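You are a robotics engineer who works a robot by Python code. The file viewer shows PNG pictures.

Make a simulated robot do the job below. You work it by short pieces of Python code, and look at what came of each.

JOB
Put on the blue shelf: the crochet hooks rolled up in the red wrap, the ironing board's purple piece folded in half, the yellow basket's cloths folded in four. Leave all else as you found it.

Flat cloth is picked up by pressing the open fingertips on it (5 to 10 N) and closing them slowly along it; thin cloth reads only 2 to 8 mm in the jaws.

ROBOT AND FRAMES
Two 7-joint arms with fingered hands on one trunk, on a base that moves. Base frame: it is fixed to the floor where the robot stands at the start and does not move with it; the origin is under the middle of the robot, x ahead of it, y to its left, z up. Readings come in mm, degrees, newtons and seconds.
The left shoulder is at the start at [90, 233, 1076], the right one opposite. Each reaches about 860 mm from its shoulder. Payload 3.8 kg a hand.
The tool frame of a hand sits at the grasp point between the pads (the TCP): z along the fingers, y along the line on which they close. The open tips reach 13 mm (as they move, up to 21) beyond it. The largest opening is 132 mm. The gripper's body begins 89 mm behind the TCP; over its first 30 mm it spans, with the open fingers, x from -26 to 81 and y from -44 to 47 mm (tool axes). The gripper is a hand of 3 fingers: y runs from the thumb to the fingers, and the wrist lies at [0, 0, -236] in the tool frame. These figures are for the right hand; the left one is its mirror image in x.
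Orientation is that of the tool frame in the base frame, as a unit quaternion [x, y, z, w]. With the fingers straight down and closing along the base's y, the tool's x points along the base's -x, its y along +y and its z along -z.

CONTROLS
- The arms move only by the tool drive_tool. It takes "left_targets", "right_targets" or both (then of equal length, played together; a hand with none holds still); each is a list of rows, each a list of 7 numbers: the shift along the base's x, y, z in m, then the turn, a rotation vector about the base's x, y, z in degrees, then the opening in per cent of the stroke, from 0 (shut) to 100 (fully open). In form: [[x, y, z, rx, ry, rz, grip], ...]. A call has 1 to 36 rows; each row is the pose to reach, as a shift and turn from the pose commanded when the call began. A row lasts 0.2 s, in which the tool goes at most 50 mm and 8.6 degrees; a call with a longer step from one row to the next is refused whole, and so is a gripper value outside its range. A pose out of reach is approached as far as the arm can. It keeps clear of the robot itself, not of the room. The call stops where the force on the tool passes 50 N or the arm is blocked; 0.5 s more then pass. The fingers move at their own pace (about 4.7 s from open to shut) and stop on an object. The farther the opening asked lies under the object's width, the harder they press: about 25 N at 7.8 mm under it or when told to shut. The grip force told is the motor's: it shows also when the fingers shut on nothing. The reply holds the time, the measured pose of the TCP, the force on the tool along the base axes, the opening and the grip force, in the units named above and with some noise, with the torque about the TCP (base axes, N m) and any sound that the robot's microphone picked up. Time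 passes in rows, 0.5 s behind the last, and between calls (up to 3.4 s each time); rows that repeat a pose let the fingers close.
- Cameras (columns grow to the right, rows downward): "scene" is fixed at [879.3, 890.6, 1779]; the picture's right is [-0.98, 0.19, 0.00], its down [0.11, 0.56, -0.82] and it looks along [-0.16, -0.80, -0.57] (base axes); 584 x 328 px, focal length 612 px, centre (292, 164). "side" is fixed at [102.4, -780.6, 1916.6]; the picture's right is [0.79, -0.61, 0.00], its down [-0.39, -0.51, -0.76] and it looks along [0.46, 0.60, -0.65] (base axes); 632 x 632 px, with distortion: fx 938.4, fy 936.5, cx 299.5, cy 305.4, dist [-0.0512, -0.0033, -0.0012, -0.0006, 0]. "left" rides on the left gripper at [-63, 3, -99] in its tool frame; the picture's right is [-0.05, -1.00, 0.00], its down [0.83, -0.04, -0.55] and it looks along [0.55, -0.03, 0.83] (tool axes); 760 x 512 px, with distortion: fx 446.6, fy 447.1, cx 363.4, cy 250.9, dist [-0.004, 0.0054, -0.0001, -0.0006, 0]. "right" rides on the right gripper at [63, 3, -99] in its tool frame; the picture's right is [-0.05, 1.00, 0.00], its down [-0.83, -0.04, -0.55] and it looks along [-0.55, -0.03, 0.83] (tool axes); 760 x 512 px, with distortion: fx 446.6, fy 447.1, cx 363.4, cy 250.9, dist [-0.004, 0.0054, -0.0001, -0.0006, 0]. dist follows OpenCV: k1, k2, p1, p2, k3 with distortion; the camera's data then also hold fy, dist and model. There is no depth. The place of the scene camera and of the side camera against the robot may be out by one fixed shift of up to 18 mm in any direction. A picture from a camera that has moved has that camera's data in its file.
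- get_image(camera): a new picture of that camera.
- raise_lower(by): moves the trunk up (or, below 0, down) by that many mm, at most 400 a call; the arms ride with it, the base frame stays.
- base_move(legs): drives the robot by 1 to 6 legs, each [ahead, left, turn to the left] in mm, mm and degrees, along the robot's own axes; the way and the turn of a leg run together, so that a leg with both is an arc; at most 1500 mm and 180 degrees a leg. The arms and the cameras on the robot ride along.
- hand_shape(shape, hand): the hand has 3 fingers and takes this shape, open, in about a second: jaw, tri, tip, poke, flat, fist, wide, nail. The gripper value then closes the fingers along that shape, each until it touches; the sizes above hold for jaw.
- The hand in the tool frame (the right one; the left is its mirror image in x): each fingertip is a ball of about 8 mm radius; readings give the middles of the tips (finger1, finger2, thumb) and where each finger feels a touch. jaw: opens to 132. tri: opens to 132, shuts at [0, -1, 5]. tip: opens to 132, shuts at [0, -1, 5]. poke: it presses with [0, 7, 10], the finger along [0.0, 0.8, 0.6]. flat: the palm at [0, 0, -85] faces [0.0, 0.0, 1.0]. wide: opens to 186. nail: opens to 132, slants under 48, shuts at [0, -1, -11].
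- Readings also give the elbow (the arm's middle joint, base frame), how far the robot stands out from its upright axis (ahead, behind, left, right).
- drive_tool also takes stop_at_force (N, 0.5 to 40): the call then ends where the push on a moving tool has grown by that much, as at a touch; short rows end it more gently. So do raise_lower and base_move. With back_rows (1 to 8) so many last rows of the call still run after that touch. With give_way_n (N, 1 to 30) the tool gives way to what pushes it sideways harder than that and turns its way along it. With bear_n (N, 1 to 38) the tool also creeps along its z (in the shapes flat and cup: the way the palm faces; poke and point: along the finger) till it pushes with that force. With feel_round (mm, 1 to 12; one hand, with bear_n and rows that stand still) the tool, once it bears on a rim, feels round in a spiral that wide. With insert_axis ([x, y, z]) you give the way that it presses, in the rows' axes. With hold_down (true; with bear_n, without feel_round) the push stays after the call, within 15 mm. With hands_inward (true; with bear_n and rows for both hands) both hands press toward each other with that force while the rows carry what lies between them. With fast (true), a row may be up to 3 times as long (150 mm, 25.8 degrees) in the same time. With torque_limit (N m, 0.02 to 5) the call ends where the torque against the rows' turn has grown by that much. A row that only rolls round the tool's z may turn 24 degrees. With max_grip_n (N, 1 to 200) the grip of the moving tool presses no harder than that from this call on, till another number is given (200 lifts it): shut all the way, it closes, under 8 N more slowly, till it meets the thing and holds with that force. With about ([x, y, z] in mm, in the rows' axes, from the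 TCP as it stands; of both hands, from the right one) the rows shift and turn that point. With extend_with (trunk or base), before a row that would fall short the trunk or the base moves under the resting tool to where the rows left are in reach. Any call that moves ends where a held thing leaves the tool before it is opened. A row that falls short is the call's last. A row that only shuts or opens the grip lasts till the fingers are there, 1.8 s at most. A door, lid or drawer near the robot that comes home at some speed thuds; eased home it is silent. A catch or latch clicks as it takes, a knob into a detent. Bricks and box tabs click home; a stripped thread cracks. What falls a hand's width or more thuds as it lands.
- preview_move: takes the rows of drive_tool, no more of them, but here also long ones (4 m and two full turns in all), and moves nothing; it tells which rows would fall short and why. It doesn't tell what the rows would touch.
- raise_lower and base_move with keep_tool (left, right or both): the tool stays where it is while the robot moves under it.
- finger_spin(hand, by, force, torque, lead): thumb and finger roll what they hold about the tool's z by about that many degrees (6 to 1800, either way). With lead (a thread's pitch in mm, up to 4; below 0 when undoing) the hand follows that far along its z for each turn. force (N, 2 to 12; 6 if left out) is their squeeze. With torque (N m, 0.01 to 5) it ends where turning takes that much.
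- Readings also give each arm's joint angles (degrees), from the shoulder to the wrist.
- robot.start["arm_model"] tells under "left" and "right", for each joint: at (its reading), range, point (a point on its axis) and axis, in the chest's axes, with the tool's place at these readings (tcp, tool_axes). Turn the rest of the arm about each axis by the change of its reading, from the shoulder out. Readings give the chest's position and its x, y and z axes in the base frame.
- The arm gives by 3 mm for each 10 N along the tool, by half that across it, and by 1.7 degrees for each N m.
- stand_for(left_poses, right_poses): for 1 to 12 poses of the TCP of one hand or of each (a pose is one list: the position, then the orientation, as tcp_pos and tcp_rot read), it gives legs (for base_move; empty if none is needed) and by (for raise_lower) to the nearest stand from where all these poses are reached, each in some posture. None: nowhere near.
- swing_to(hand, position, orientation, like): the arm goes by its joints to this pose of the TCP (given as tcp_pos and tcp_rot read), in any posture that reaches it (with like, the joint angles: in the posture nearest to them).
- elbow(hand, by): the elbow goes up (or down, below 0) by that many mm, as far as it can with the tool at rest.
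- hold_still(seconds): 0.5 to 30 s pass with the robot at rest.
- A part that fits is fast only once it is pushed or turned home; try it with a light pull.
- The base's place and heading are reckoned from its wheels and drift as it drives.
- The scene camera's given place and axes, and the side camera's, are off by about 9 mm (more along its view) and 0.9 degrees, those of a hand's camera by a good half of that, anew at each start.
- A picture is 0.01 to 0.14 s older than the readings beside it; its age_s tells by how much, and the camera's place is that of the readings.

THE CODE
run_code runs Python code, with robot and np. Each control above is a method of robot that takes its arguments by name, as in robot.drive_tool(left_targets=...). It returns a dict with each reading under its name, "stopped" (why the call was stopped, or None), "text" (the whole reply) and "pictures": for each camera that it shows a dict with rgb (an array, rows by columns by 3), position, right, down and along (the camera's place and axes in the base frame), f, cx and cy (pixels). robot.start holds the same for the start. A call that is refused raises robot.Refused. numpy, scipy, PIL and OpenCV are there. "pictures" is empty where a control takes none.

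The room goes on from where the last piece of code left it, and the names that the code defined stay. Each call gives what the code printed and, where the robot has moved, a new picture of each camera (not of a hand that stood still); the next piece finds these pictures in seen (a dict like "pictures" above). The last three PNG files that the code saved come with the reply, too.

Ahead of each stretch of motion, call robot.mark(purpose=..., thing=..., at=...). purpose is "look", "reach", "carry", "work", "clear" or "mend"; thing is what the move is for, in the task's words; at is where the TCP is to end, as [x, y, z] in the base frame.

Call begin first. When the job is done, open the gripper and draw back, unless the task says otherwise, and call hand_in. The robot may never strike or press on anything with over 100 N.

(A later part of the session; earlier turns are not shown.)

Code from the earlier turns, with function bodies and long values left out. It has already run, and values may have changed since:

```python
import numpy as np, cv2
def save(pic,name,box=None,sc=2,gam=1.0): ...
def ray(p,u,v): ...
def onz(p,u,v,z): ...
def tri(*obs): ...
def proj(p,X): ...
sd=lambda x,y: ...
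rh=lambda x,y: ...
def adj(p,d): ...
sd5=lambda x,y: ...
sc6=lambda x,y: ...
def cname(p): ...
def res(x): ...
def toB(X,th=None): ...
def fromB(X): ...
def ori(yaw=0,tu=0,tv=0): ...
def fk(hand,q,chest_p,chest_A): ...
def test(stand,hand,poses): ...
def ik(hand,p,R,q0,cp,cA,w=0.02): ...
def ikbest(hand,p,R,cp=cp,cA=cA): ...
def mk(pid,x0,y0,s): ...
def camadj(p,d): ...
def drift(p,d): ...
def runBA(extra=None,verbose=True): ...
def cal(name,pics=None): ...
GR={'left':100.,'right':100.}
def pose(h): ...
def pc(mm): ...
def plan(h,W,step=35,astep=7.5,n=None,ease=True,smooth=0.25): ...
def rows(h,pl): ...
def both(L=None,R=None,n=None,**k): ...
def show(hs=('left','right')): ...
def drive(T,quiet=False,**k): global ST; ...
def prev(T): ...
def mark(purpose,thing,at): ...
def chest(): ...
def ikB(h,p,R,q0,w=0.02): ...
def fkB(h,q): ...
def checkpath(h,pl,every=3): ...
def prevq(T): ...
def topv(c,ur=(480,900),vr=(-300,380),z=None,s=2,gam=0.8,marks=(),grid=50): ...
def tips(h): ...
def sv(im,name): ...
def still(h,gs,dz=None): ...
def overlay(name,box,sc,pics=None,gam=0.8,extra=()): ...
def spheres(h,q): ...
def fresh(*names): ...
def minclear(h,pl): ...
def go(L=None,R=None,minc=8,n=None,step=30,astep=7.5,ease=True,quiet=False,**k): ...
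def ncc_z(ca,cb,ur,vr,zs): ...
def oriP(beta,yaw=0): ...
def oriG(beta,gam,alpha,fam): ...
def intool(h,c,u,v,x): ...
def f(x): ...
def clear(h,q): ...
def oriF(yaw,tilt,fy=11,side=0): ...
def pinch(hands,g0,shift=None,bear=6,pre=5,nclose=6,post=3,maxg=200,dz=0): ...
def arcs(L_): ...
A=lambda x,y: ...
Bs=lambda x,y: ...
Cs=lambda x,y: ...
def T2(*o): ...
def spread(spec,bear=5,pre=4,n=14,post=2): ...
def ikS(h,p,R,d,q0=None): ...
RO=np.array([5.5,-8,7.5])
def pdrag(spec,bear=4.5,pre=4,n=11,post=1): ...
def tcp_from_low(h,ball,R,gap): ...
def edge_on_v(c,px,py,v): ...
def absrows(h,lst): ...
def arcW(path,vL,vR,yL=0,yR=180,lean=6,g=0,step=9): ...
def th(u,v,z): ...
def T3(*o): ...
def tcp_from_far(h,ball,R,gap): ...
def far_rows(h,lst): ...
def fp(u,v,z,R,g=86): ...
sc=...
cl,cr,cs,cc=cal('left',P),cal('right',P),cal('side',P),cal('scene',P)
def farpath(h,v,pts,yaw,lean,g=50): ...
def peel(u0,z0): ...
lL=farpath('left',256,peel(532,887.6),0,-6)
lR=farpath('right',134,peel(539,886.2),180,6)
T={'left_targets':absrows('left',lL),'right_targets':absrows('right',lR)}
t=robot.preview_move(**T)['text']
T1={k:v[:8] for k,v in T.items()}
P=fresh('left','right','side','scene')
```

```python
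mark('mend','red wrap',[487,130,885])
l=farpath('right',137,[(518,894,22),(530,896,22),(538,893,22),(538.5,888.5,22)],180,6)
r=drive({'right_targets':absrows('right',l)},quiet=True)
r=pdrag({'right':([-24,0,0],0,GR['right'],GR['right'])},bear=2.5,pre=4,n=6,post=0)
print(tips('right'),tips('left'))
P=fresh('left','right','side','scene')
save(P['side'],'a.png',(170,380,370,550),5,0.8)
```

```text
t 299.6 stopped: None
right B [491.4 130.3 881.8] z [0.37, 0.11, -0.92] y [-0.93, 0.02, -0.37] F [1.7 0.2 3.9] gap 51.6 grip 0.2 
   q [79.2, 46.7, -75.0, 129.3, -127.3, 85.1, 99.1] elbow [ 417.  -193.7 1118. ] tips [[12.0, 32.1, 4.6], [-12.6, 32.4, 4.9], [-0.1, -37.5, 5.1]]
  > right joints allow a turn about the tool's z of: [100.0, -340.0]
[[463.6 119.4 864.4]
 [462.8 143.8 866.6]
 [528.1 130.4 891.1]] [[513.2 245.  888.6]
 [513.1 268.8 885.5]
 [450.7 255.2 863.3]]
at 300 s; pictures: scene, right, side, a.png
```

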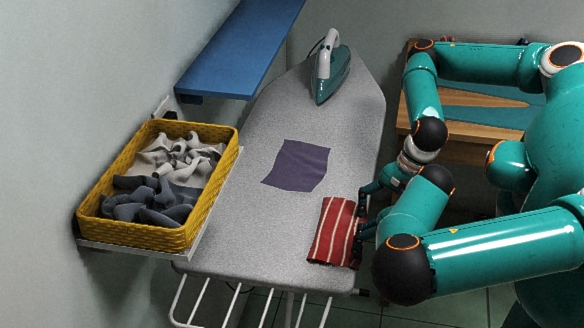

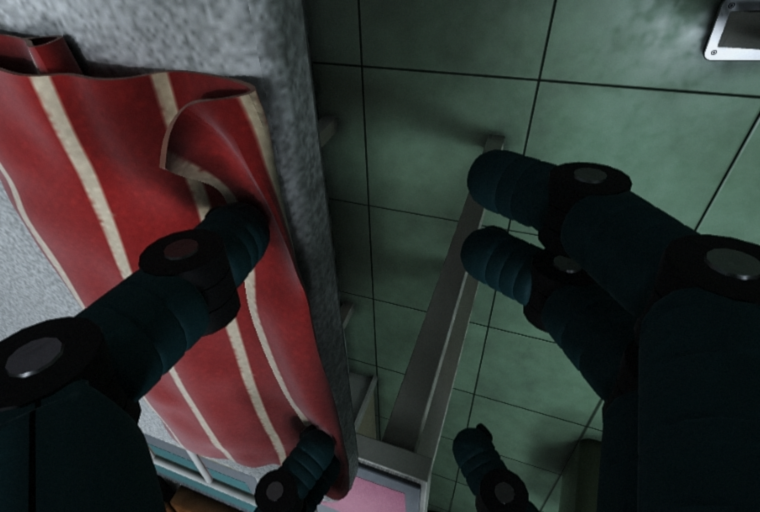

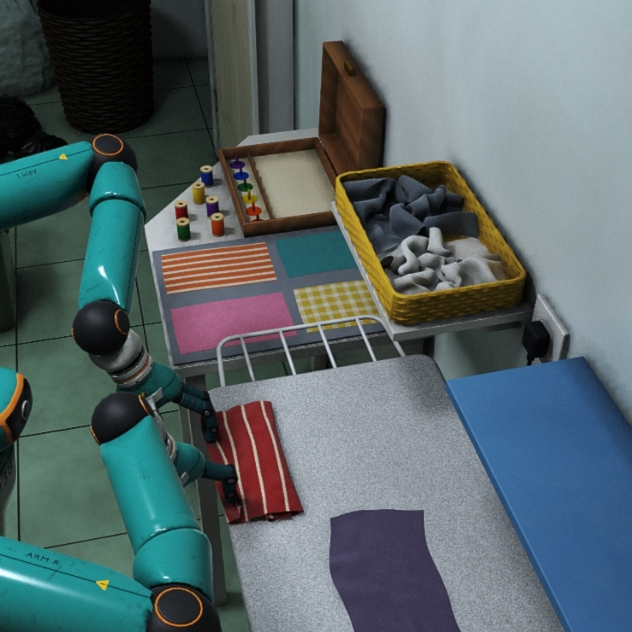

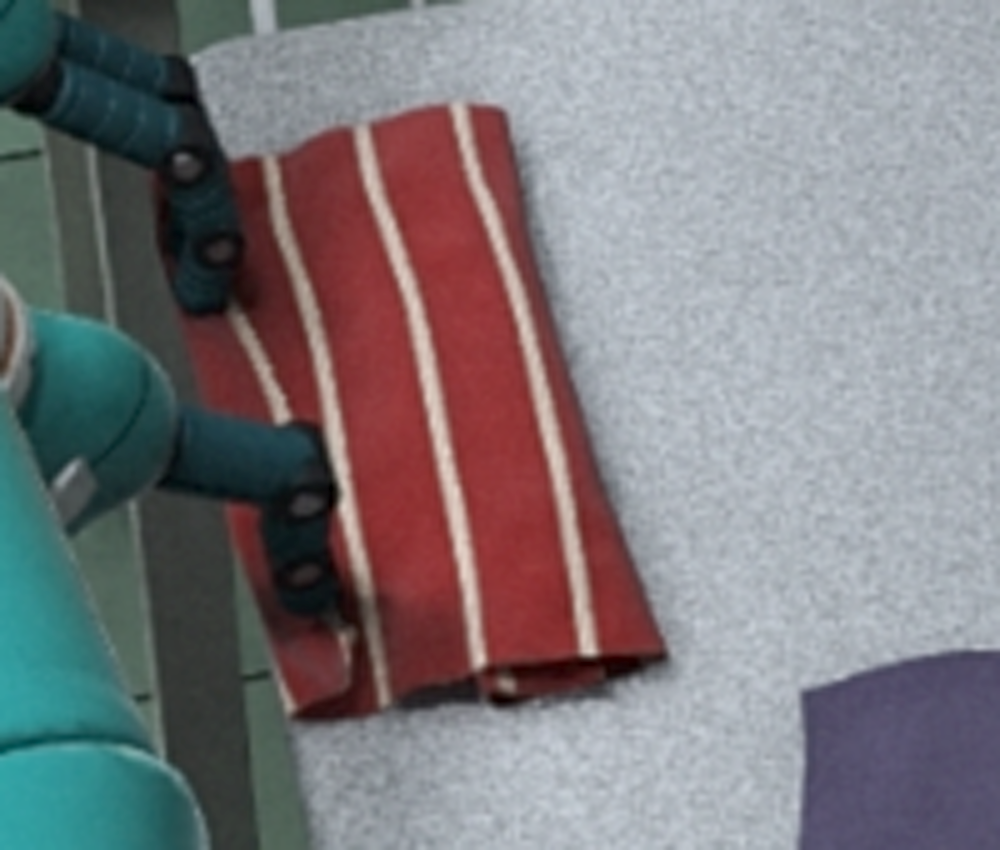

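```python
cor=[(-4.5,-1.2),(-8.5,-5),(-10.8,-10.5),(-12,-18),(-15,-27)]
ptsL=[(513,887,22),(512,886.8,22)]+[(513+a,887+b,21-i) for i,(a,b) in enumerate(cor)]
ptsR=[(518,883.7,22),(512.5,883.5,22)]+[(512.5+a,883.6+b,21-i) for i,(a,b) in enumerate(cor)]
lL=farpath('left',256.5,ptsL,0,-6);lR=farpath('right',138.4,ptsR,180,6,g=53)
lR=[(p,R,pc(50)) for p,R,g in lR]
T={'left_targets':absrows('left',lL),'right_targets':absrows('right',lR)}
print(np.round(T['left_targets'][0],4),np.round(T['right_targets'][0],4))
t=robot.preview_move(**T)['text'];print(t[:100])
mark('work','red wrap',lL[-1][0])
r=drive(T)
P=fresh('left','right','side','scene')
save(P['side'],'a.png',(170,380,370,550),5,0.8)
```

```text
[ 0.   0.  -0.   0.2  0.3 -0.1 37.9] [-0.   0.   0.  -0.2 -0.  -0.3 37.9]
every row is in reach
left fingertips at the last pose, as now bent (base frame): [[555.0, 23.0, 861
t 301.6 stopped: None
left B [465.3 255.7 872.1] z [0.36, -0.09, -0.93] y [0.93, 0.02, 0.36] F [-7.   5.  41.2] gap 54.9 grip 0.0 
   q [86.9, 49.0, -86.7, 133.2, -126.9, 79.3, -71.0] elbow [ 431.9  566.4 1157.1] tips [[-11.1, 33.1, 5.5], [12.0, 46.8, 4.0], [0.5, -34.1, 4.0]]
right B [468.8 131.1 875.8] z [0.37, 0.1, -0.92] y [-0.93, 0.03, -0.37] F [-1.5 -4.5 42.2] gap 58.7 grip 0.0 
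   q [77.4, 45.6, -75.5, 131.6, -129.0, 87.0, 102.0] elbow [ 414.7 -191.4 1107. ] tips [[12.0, 32.1, 4.6], [-12.6, 32.4, 4.9], [-0.1, -43.6, 3.6]]
  > left_touch: [-, [15.8, 47.9, 13.1], -]
  > right_touch: [-, -, [5.3, -49.6, 12.8]]
  > left joints allow a turn about the tool's z of: [160.0, -280.0]
  > right joints allow a turn about the tool's z of: [100.0, -350.0]
at 302 s; pictures: scene, right, left, side, a.png
```

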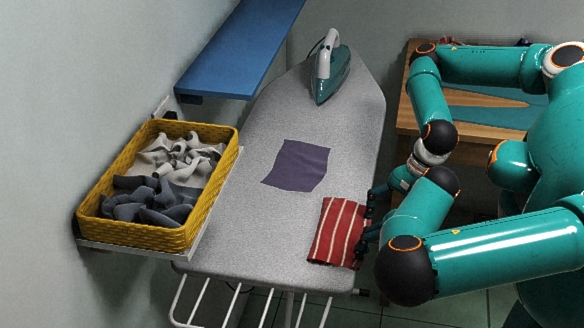

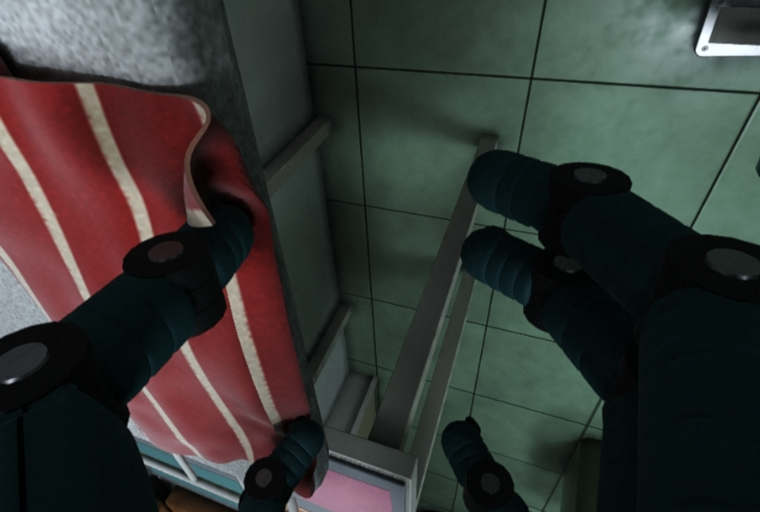

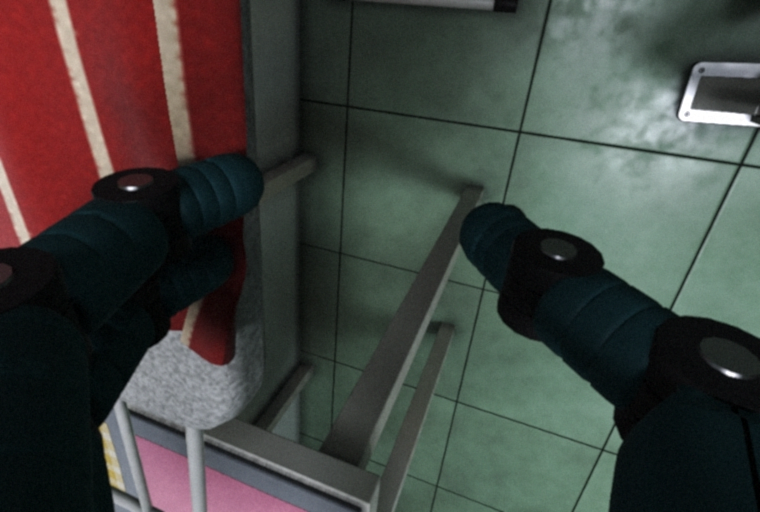

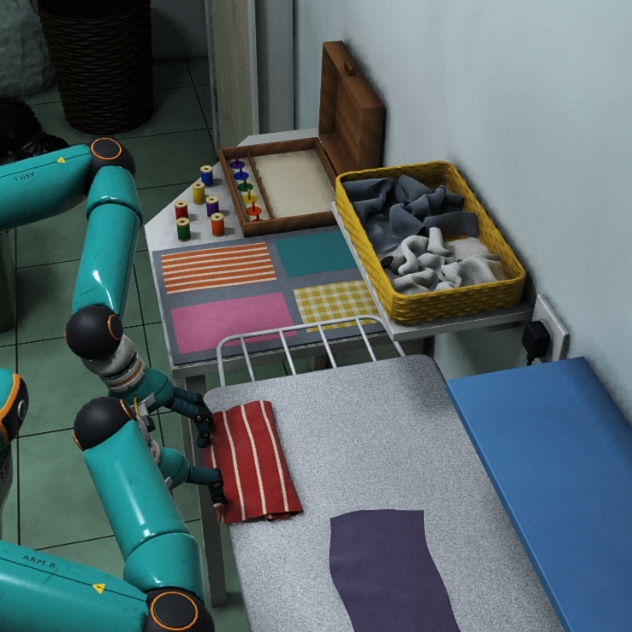

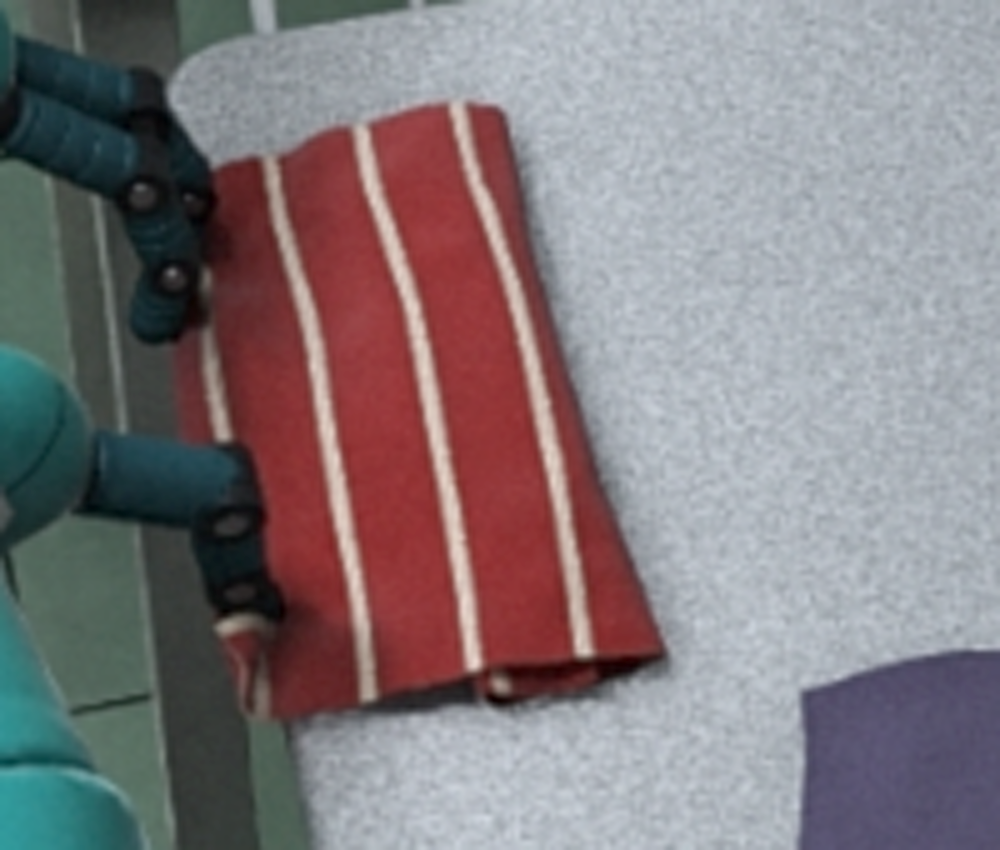

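```python
mark('mend','red wrap',[465,256,888])
rw=[[0,0,0.008,0,0,0,pc(50)],[0,0,0.017,0,0,0,pc(50)],[0,0,0.024,0,0,0,pc(50)],[0,0,0.028,0,0,0,pc(50)]]
r=drive({'left_targets':rw,'right_targets':rw})
print(tips('left'),tips('right'))
P=fresh('left','right','side','scene')
save(P['side'],'a.png',(170,380,370,550),5,0.8)
save(P['scene'],'c.png',(280,175,400,275),8,0.8)
```

```text
t 304.2 stopped: None
left B [464.7 256.3 882. ] z [0.29, -0.1, -0.95] y [0.96, 0.01, 0.29] F [-1.8  0.8  0.5] gap 48.7 grip 0.2 
   q [88.6, 50.6, -84.5, 132.6, -119.6, 77.9, -74.1] elbow [ 432.1  570.9 1168. ] tips [[-11.1, 33.1, 5.5], [11.8, 32.2, 5.6], [0.5, -34.1, 4.0]]
right B [467.8 129.9 884.9] z [0.29, 0.1, -0.95] y [-0.96, 0.02, -0.29] F [-0.1  0.3 -0.1] gap 49.6 grip 0.0 
   q [79.0, 46.2, -73.0, 130.5, -121.5, 87.2, 99.7] elbow [ 417.1 -191.6 1116.1] tips [[12.0, 32.1, 4.6], [-12.6, 32.4, 4.9], [-0.7, -34.5, 3.6]]
  > left joints allow a turn about the tool's z of: [160.0, -270.0]
  > right joints allow a turn about the tool's z of: [90.0, -340.0]
[[497.8 245.1 887.4]
 [497.3 267.8 884.8]
 [433.2 256.  868.3]] [[438.5 118.9 870. ]
 [438.1 143.4 872. ]
 [501.8 130.3 891.6]]
at 305 s; pictures: scene, right, left, side, a.png, c.png
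```

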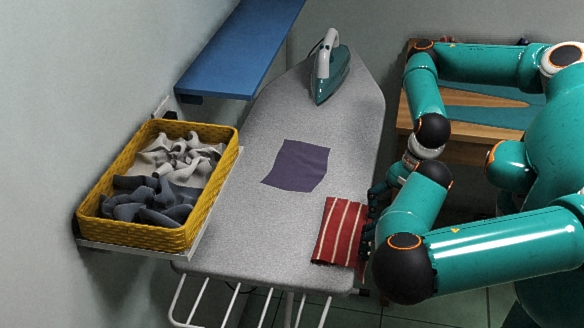

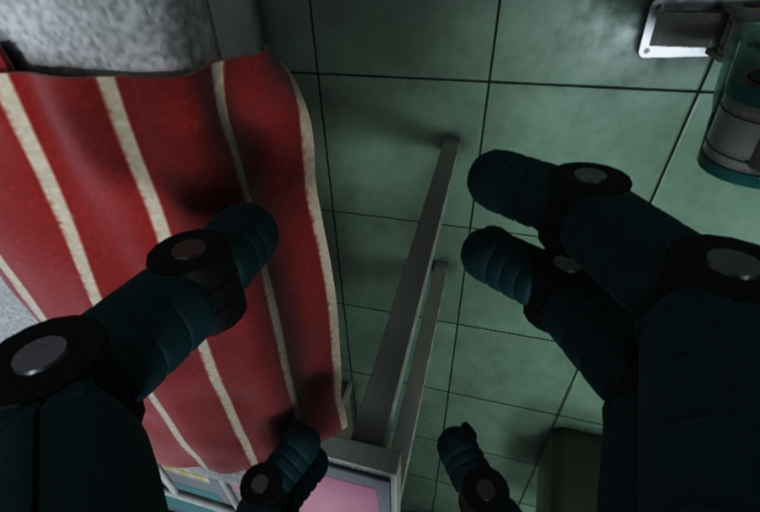

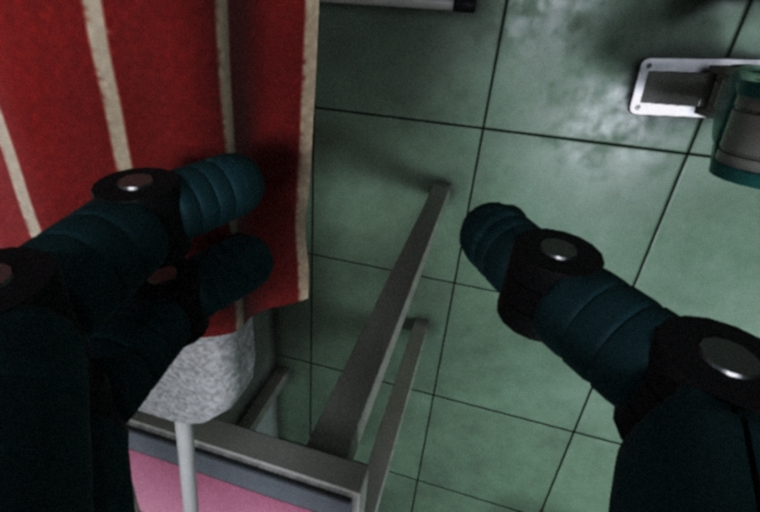

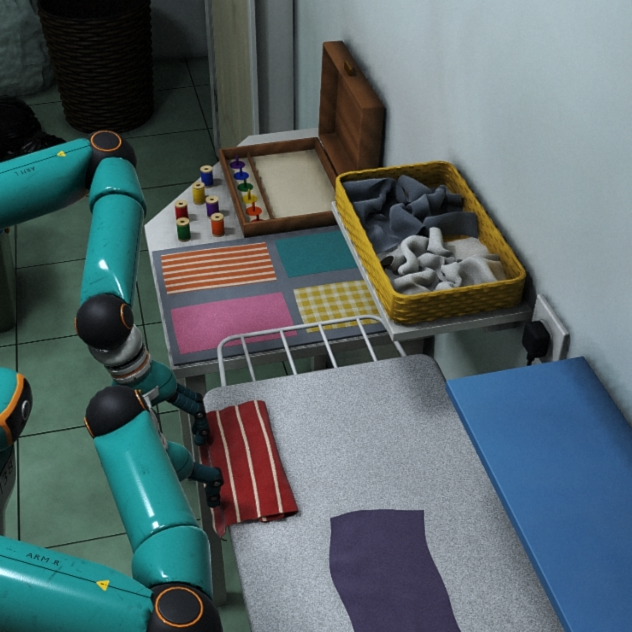

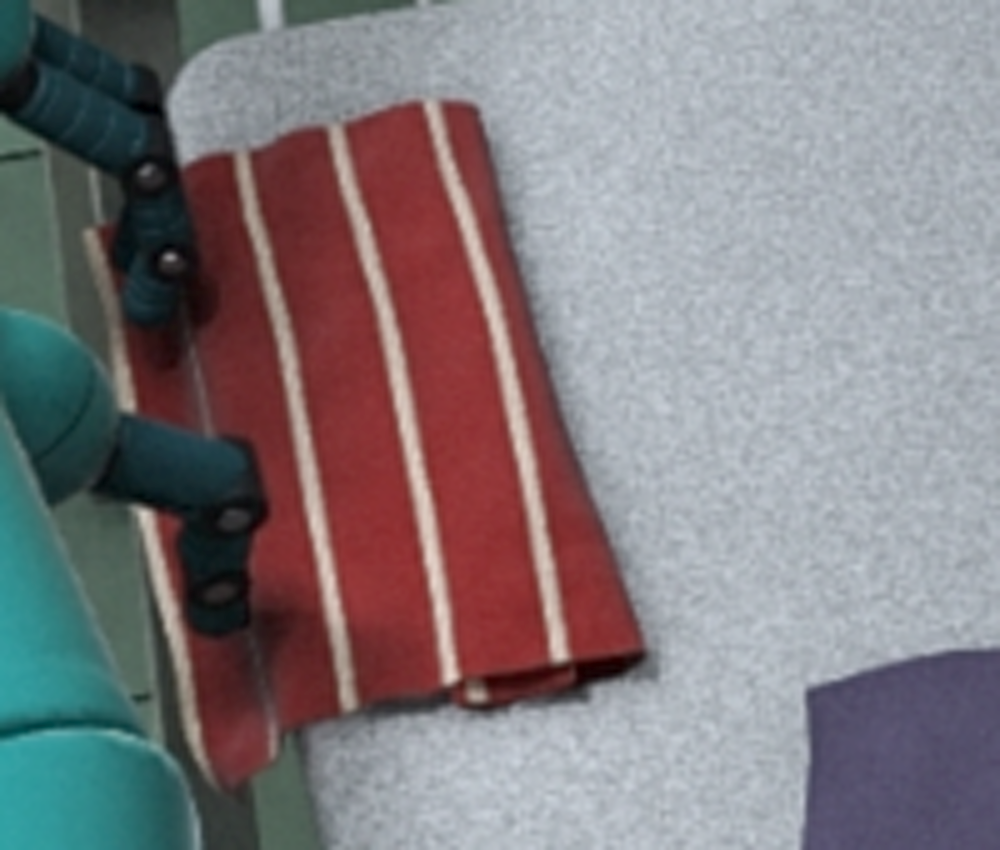

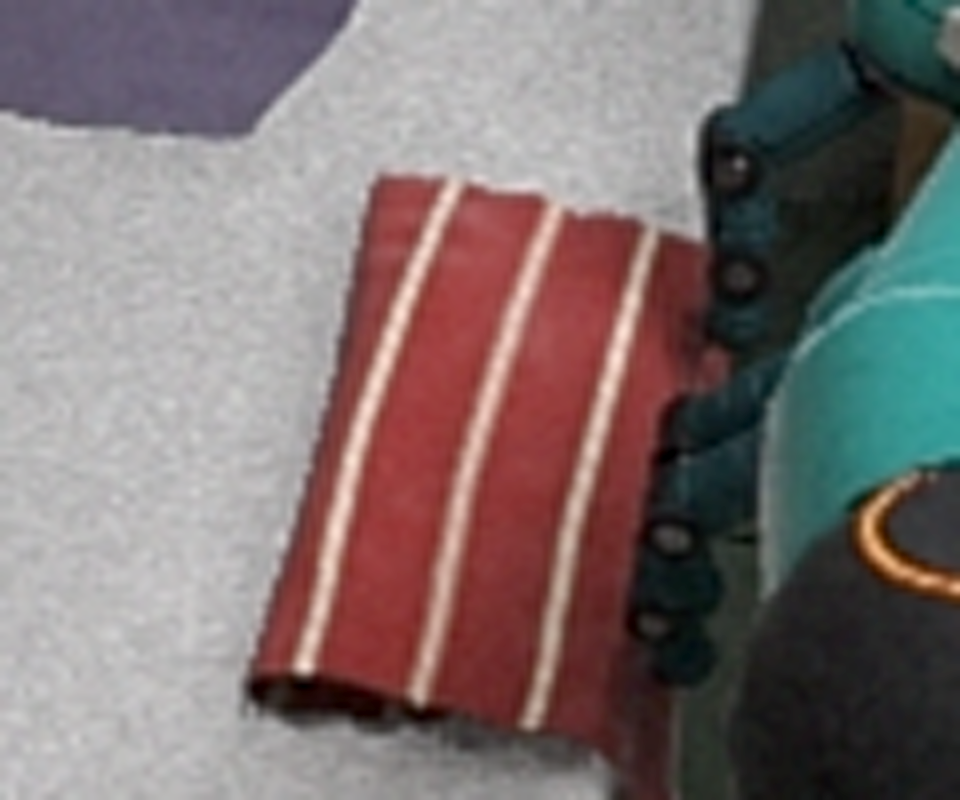

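```python
pl,Rl=pose('left');pr,Rr=pose('right')
RL=ori(0,-3,-4);RR=ori(180,-3,4)
mark('reach','red wrap with the hooks',[566,256,893])
r=go(L=[(pl+[4,0,34],ori(0,12,-6),pc(58),14),([530,256,928],ori(0,3,-5),pc(74)),([568,256,922],RL,pc(82))],
     R=[(pr+[4,0,36],ori(180,12,6),pc(58),14),([535.5,126,935],ori(180,3,5),pc(74)),([573.5,124,930],RR,pc(82))],step=16)
P=fresh('left','right','side','scene')
sv(np.hstack([topv(cal('left',P),ur=(460,660),vr=(60,320),s=2.6,z=885,grid=20,marks=tips('left')),topv(cal('right',P),ur=(460,660),vr=(60,320),s=2.6,z=892,grid=20,marks=tips('right'))]),'b.png')
```

```text
left clear (140, 'palm', 'bshelf', 10) ikerr 0.0
right clear (156, 'palm', 'bshelf', 10) ikerr 0.0
t 308.3 stopped: None
left B [569.  256.4 922.9] z [-0.05, -0.07, -1.0] y [1.0, 0.0, -0.05] F [-0.4  0.2  0. ] gap 80.8 grip 0.1 
   q [93.4, 45.7, -77.1, 94.2, -85.2, 81.4, -111.6] elbow [ 445.2  538.5 1188.1] tips [[-12.3, 47.5, 4.6], [12.2, 47.8, 5.3], [1.2, -49.9, 4.1]]
right B [574.1 124.5 930.4] z [-0.05, 0.07, -1.0] y [-1.0, -0.0, 0.05] F [-0.5  0.2  0.1] gap 81.3 grip 0.0 
   q [87.3, 41.1, -65.9, 91.0, -91.1, 90.4, 66.4] elbow [ 439.6 -153.2 1152.7] tips [[11.6, 49.0, 5.2], [-12.4, 47.8, 4.5], [0.4, -50.3, 4.2]]
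  > left joints allow a turn about the tool's z of: [60.0, -320.0]
  > right joints allow a turn about the tool's z of: [100.0, -230.0]
at 308 s; pictures: scene, right, left, side, b.png
```

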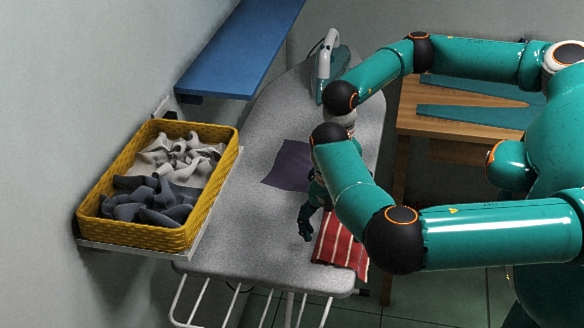

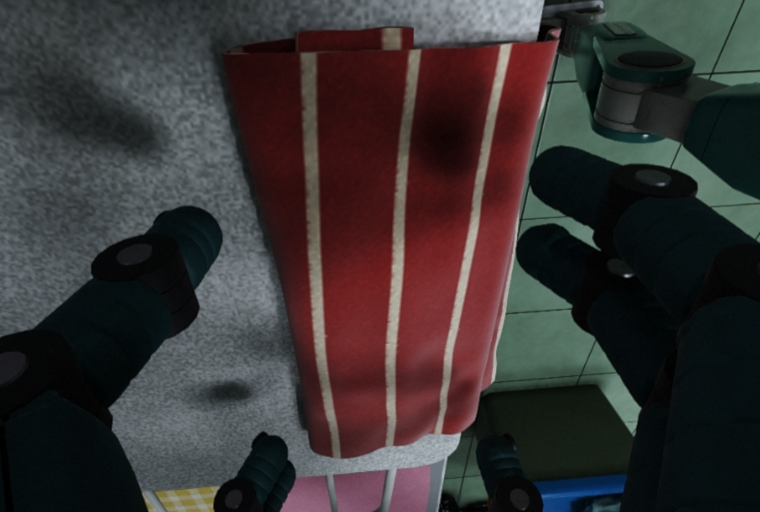

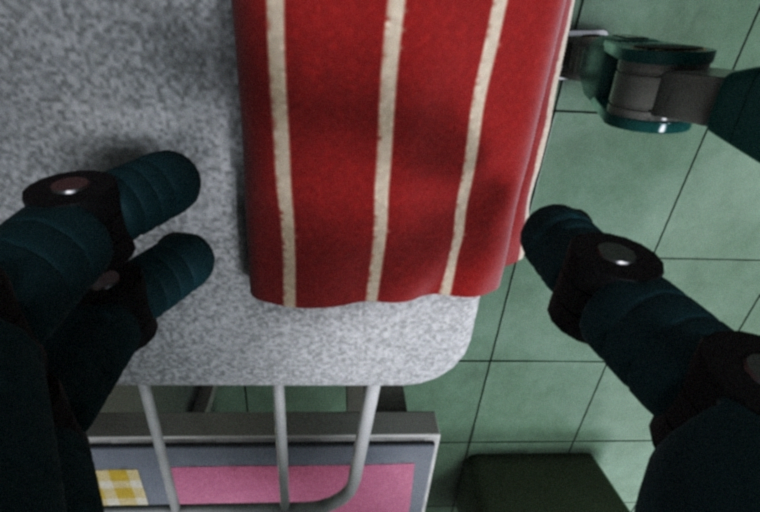

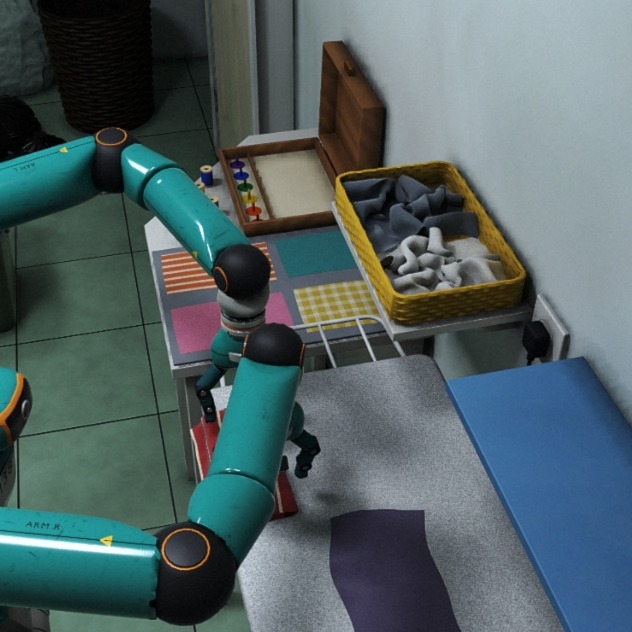

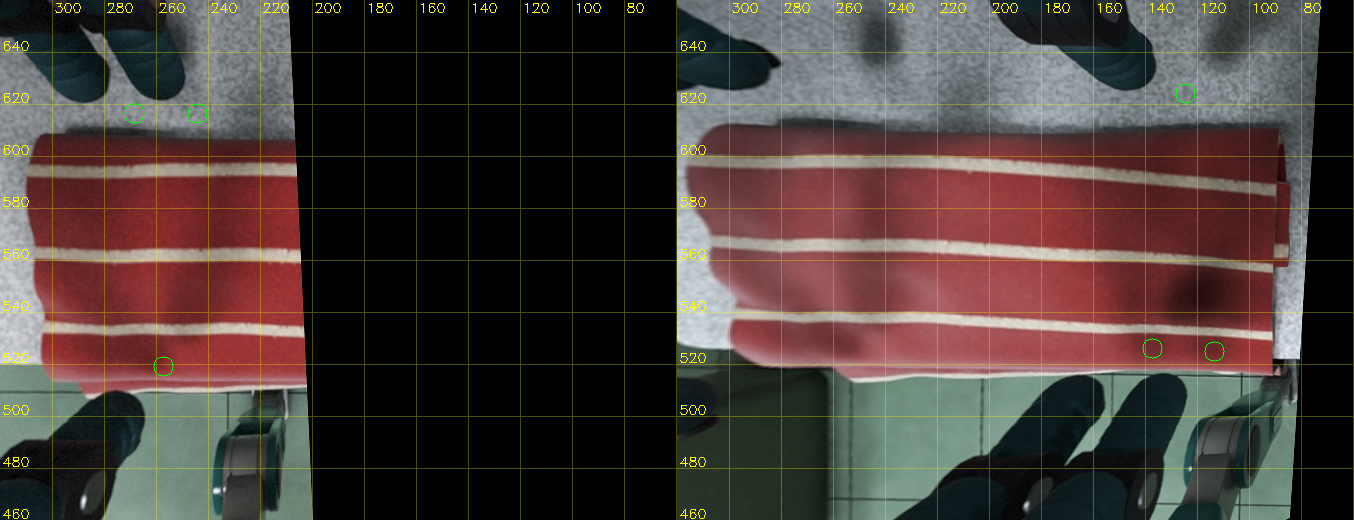

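```python
mark('carry','red wrap with the hooks',[514,256,894])
r=go(L=[([569,256,894],RL,pc(82),9),([560,256,893.6],RL,None,5),([517,256,893.6],RL,None,7)],
     R=[([573,124,901.5],RR,pc(82),9),([564,124,901],RR,None,5),([521,124,901],RR,None,7)],step=8)
print(tips('left'),tips('right'))
P=fresh('left','right','side','scene')
sv(np.hstack([topv(cal('left',P),ur=(440,620),vr=(60,320),s=2.6,z=885,grid=20,marks=tips('left')),topv(cal('right',P),ur=(440,620),vr=(60,320),s=2.6,z=892,grid=20,marks=tips('right'))]),'b.png')
save(P['side'],'a.png',(150,380,350,560),5,0.8)
```

```text
left clear (140, 'palm', 'bshelf', 0) ikerr 0.0
right clear (156, 'palm', 'bshelf', 0) ikerr 0.0
t 311.3 stopped: None
left B [517.3 255.7 893.5] z [-0.06, -0.07, -1.0] y [1.0, -0.01, -0.06] F [0.1 0.3 0.5] gap 81.2 grip 0.1 
   q [90.6, 47.8, -79.6, 105.6, -88.8, 77.6, -103.4] elbow [ 439.6  553.3 1177. ] tips [[-11.9, 48.7, 5.0], [12.1, 49.2, 5.2], [1.2, -49.9, 4.1]]
right B [521.3 124.  900.6] z [-0.05, 0.07, -1.0] y [-1.0, -0.0, 0.05] F [-0.2  0.1  0.1] gap 81.3 grip 0.1 
   q [82.8, 43.7, -67.4, 103.6, -94.3, 87.8, 75.1] elbow [ 429.  -173.4 1135. ] tips [[11.6, 49.0, 5.2], [-12.4, 47.8, 4.5], [0.4, -50.3, 4.2]]
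  > left_touch: [-, [15.9, 51.4, 14.3], -]
  > left joints allow a turn about the tool's z of: [60.0, -270.0]
  > right joints allow a turn about the tool's z of: [100.0, -240.0]
[[565.7 243.1 886.7]
 [566.2 267.  884.7]
 [467.3 257.  892.1]] [[472.1 112.7 897.1]
 [473.4 136.6 899.4]
 [571.3 124.  893.8]]
at 312 s; pictures: scene, right, left, side, b.png, a.png
```

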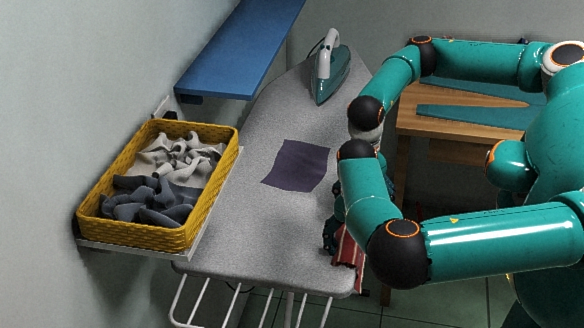

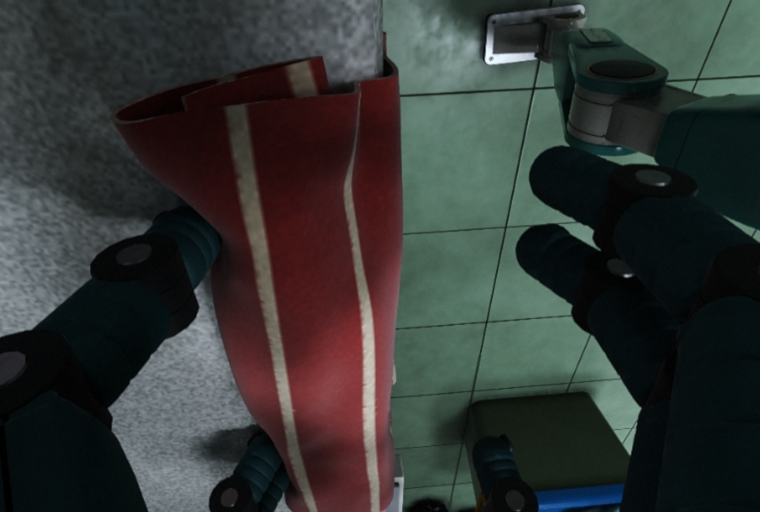

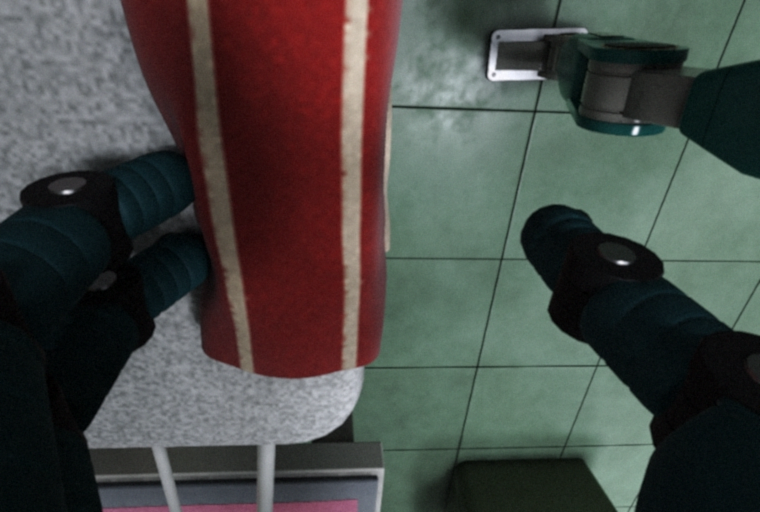

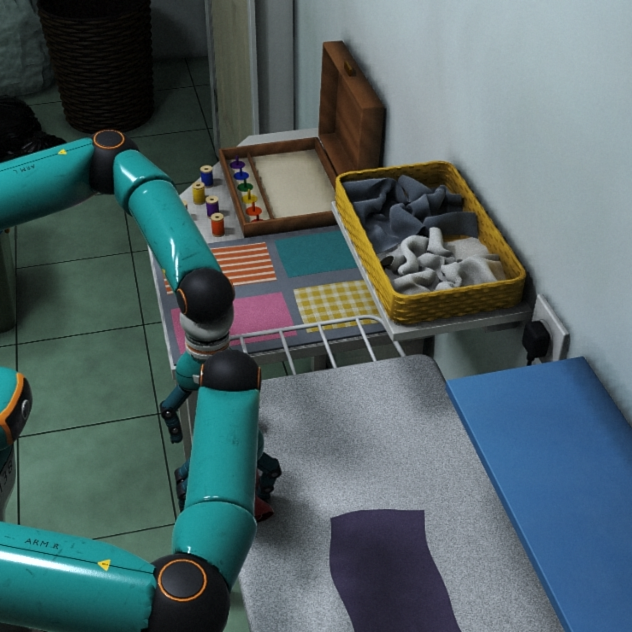

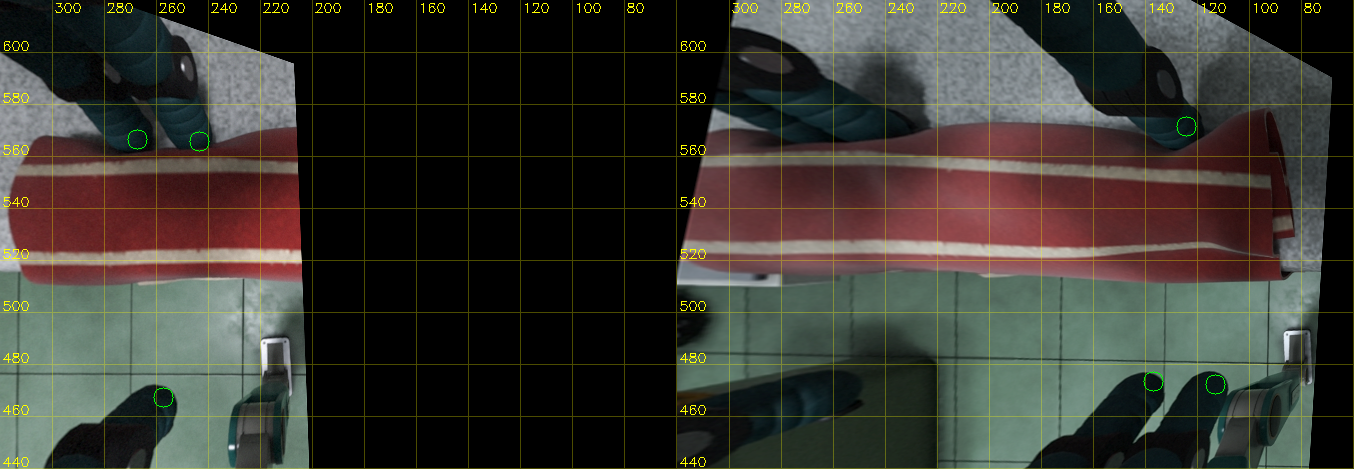

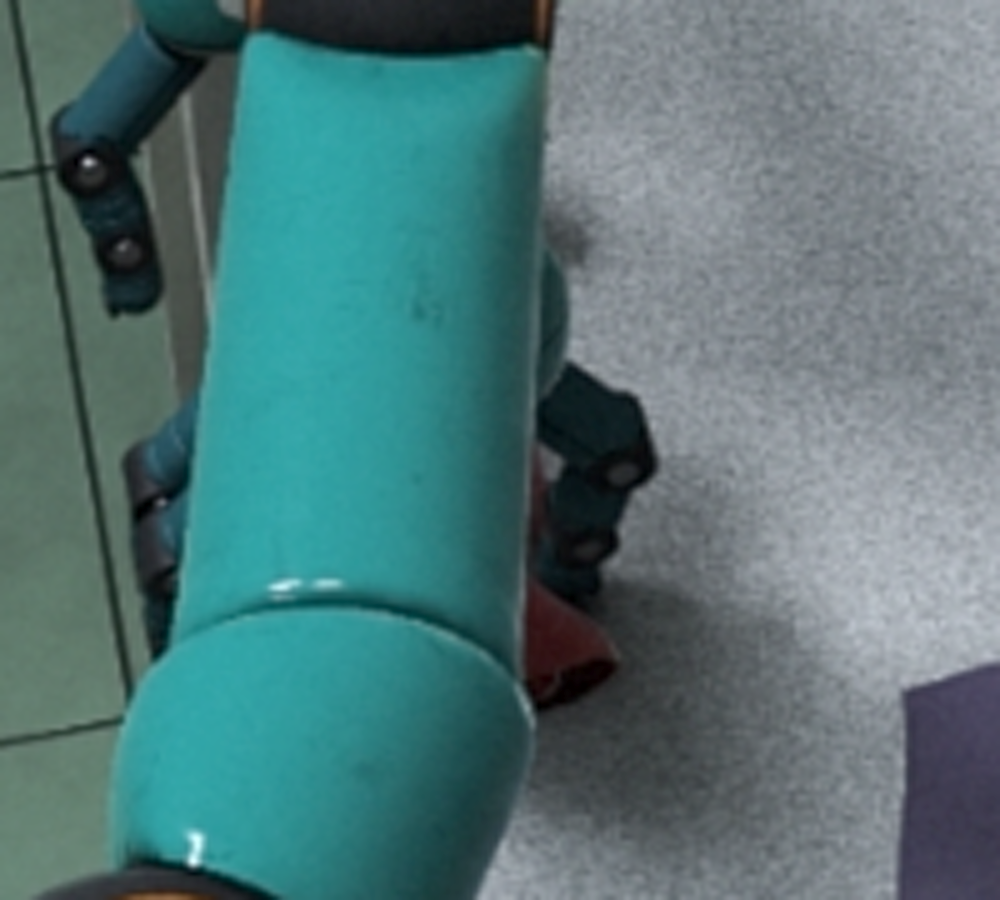

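```python
r=go(L=[([505.5,256,893.8],RL,None,3.5)],R=[([506.5,124,901],RR,None,3.5)],step=4)
print(tips('left'),tips('right'))
P=fresh('left','right','side','scene')
sv(np.hstack([topv(cal('left',P),ur=(440,620),vr=(60,320),s=2.6,z=887,grid=20,marks=tips('left')),topv(cal('right',P),ur=(440,620),vr=(60,320),s=2.6,z=894,grid=20,marks=tips('right'))]),'b.png')
```

```text
left clear (196, 'fore', 'basket', 0) ikerr 0.0
right clear (210, 'palm', 'bshelf', 0) ikerr 0.0
t 313.2 stopped: None
left B [505.3 256.4 893.8] z [-0.06, -0.07, -1.0] y [1.0, 0.0, -0.06] F [-0.   0.3  0. ] gap 81.2 grip 0.0 
   q [90.6, 48.2, -79.7, 108.2, -89.2, 77.9, -100.6] elbow [ 438.9  555.3 1178.1] tips [[-11.9, 48.7, 5.0], [12.1, 49.2, 5.2], [1.2, -49.9, 4.1]]
right B [505.9 123.7 901.1] z [-0.05, 0.07, -1.0] y [-1.0, -0.0, 0.05] F [-0.   0.3 -0.1] gap 81.3 grip 0.0 
   q [82.4, 44.5, -67.3, 107.1, -94.5, 87.9, 77.8] elbow [ 426.3 -177.7 1134.1] tips [[11.6, 49.0, 5.2], [-12.4, 47.8, 4.5], [0.4, -50.3, 4.2]]
  > left joints allow a turn about the tool's z of: [70.0, -270.0]
  > right joints allow a turn about the tool's z of: [90.0, -250.0]
[[553.7 244.3 886.8]
 [554.1 268.3 885. ]
 [455.3 257.3 892.5]] [[456.6 112.4 897.6]
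 [457.9 136.3 899.9]
 [555.9 123.6 894.3]]
at 314 s; pictures: scene, right, left, side, b.png
```

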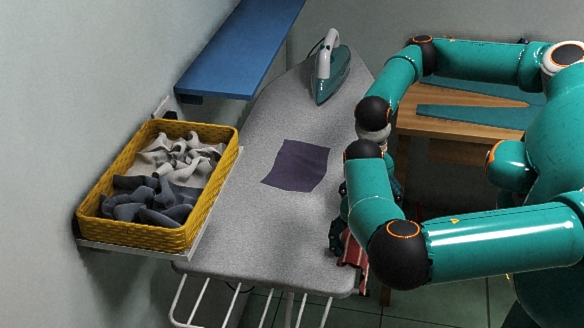

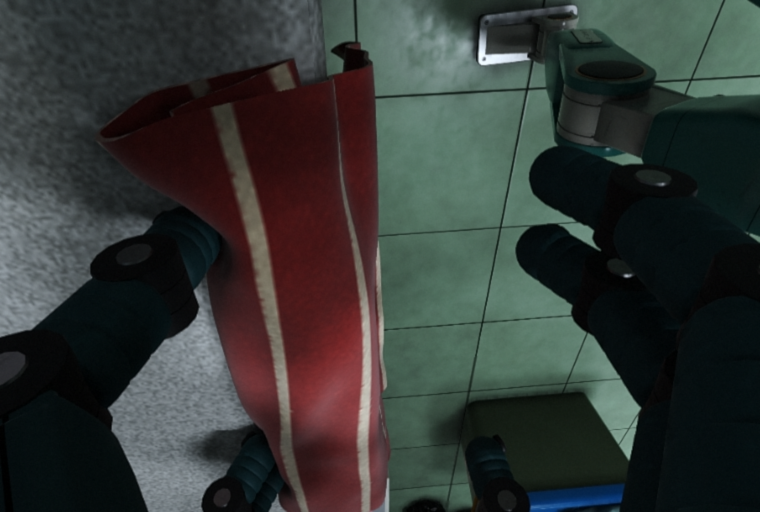

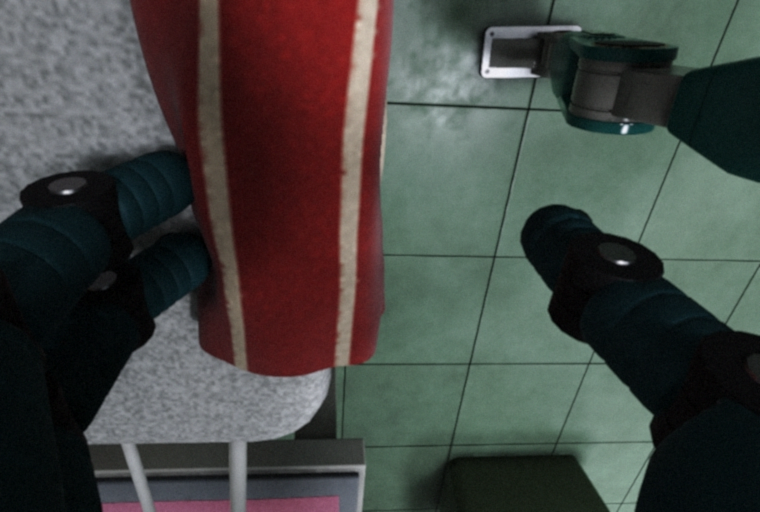

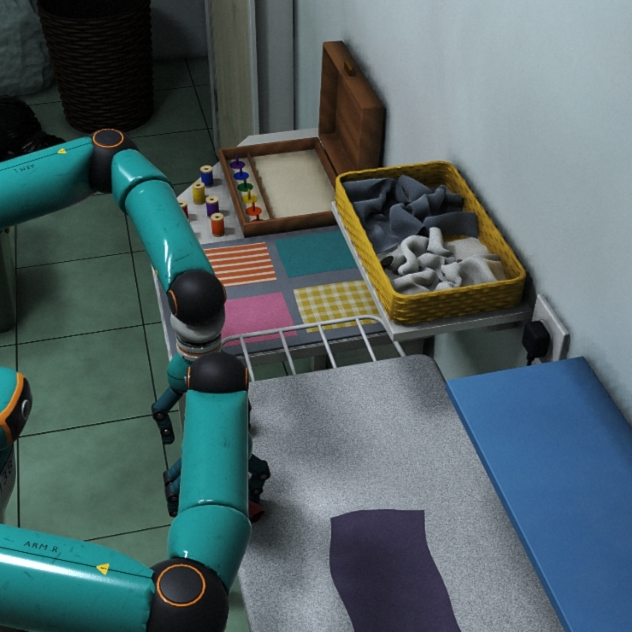

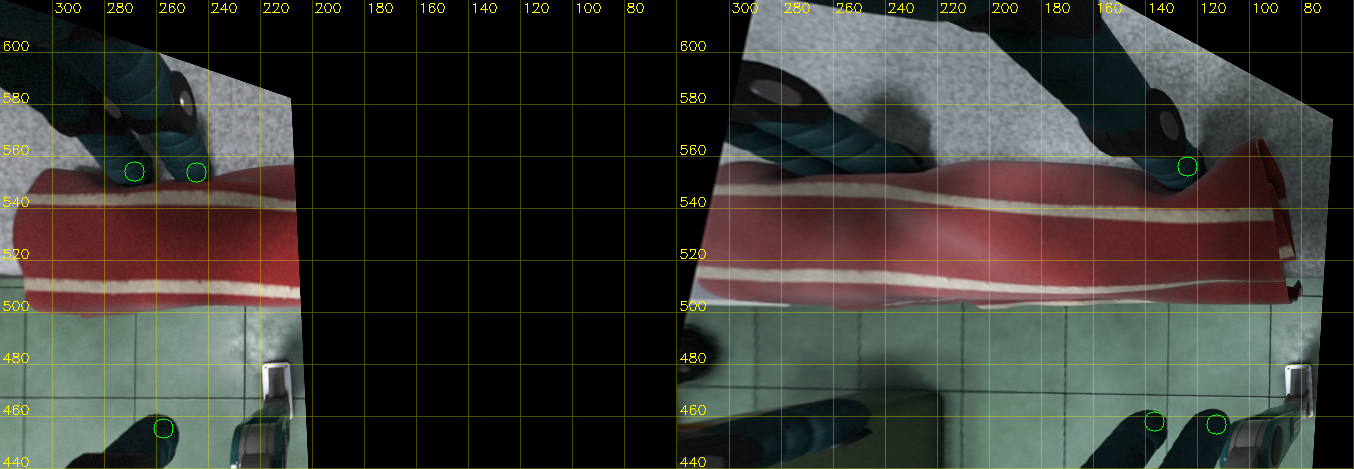

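```python
pl,Rl=pose('left');pr,Rr=pose('right')
Rc=ori(180,57)
mark('reach','red wrap with the hooks',tcp_from_low('right',[474,196,866],Rc,46))
WL=[(pl+[5,0,6],Rl,None,5),(pl+[12,8,40],Rl,None,14),([560,335,965],ori(0,0,-4),None)]
WR=[(pr+[5,0,6],Rr,None,5),(pr+[6,2,30],ori(180,4,4),pc(76),14),(tcp_from_low('right',[455,160,888],ori(180,30,2),62),ori(180,30,2),pc(62)),(tcp_from_low('right',[474,196,866],Rc,46),Rc,pc(46))]
pp,rr,gg=plan('right',WR,step=16,astep=6)
for p,R,g in zip(pp,rr,gg):
    w=g*1.32/2+8.5;print(np.round(p+R.apply([0,w,4.5])),np.round(p+R.apply([0,-w,4.5])))
r=go(L=WL,R=WR,step=16,astep=6)
P=fresh('left','right','side','scene')
save(P['right'],'b.png',None,1.5,0.7)
save(P['side'],'a.png',(130,380,330,560),5,0.8)
print(tips('right'))
```

```text
[458. 124. 900.] [557. 124. 895.]
[461. 124. 904.] [559. 124. 899.]
[463. 124. 912.] [560. 125. 912.]
[466. 126. 923.] [559. 126. 929.]
[465. 131. 917.] [554. 130. 931.]
[461. 138. 909.] [545. 138. 931.]
[457. 147. 900.] [536. 146. 930.]
[455. 155. 892.] [527. 154. 928.]
[456. 163. 886.] [522. 162. 927.]
[461. 171. 880.] [519. 170. 926.]
[465. 178. 875.] [516. 178. 924.]
[469. 186. 871.] [512. 186. 922.]
[472. 193. 868.] [510. 192. 920.]
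[474. 196. 866.] [508. 196. 919.]
left clear (140, 'fing', 'bshelf', 11) ikerr 0.0
right clear (217, 'fing', 'bshelf', 3) ikerr 0.0
Traceback (most recent call last):
  File "code127", line 10, in <module>
    r=go(L=WL,R=WR,step=16,astep=6)
  File "code25", line 16, in go
    if 'short' in t: raise RuntimeError(t)
                     ^^^^^^^^^^^^^^^^^^^^^
RuntimeError: right hand would fall short: row 11, 12, 13, 14 (row 11: the arm would meet the robot's body; short by 6.0 mm and 4.0 degrees; the last pose is in reach with the trunk moved by -150.0 mm; with extend_with the robot looks for a place from which the rows are in reach)
left fingertips at the last pose, as now bent (base frame): [[687.0, 50.0, 961.0], [697.0, 72.0, 960.0], [601.0, 101.0, 961.0]]
right fingertips at the last pose, as now bent (base frame): [[499.0, -18.0, 852.0], [510.0, 4.0, 852.0], [553.0, -28.0, 935.0]]
at 314 s; pictures: scene, side
```

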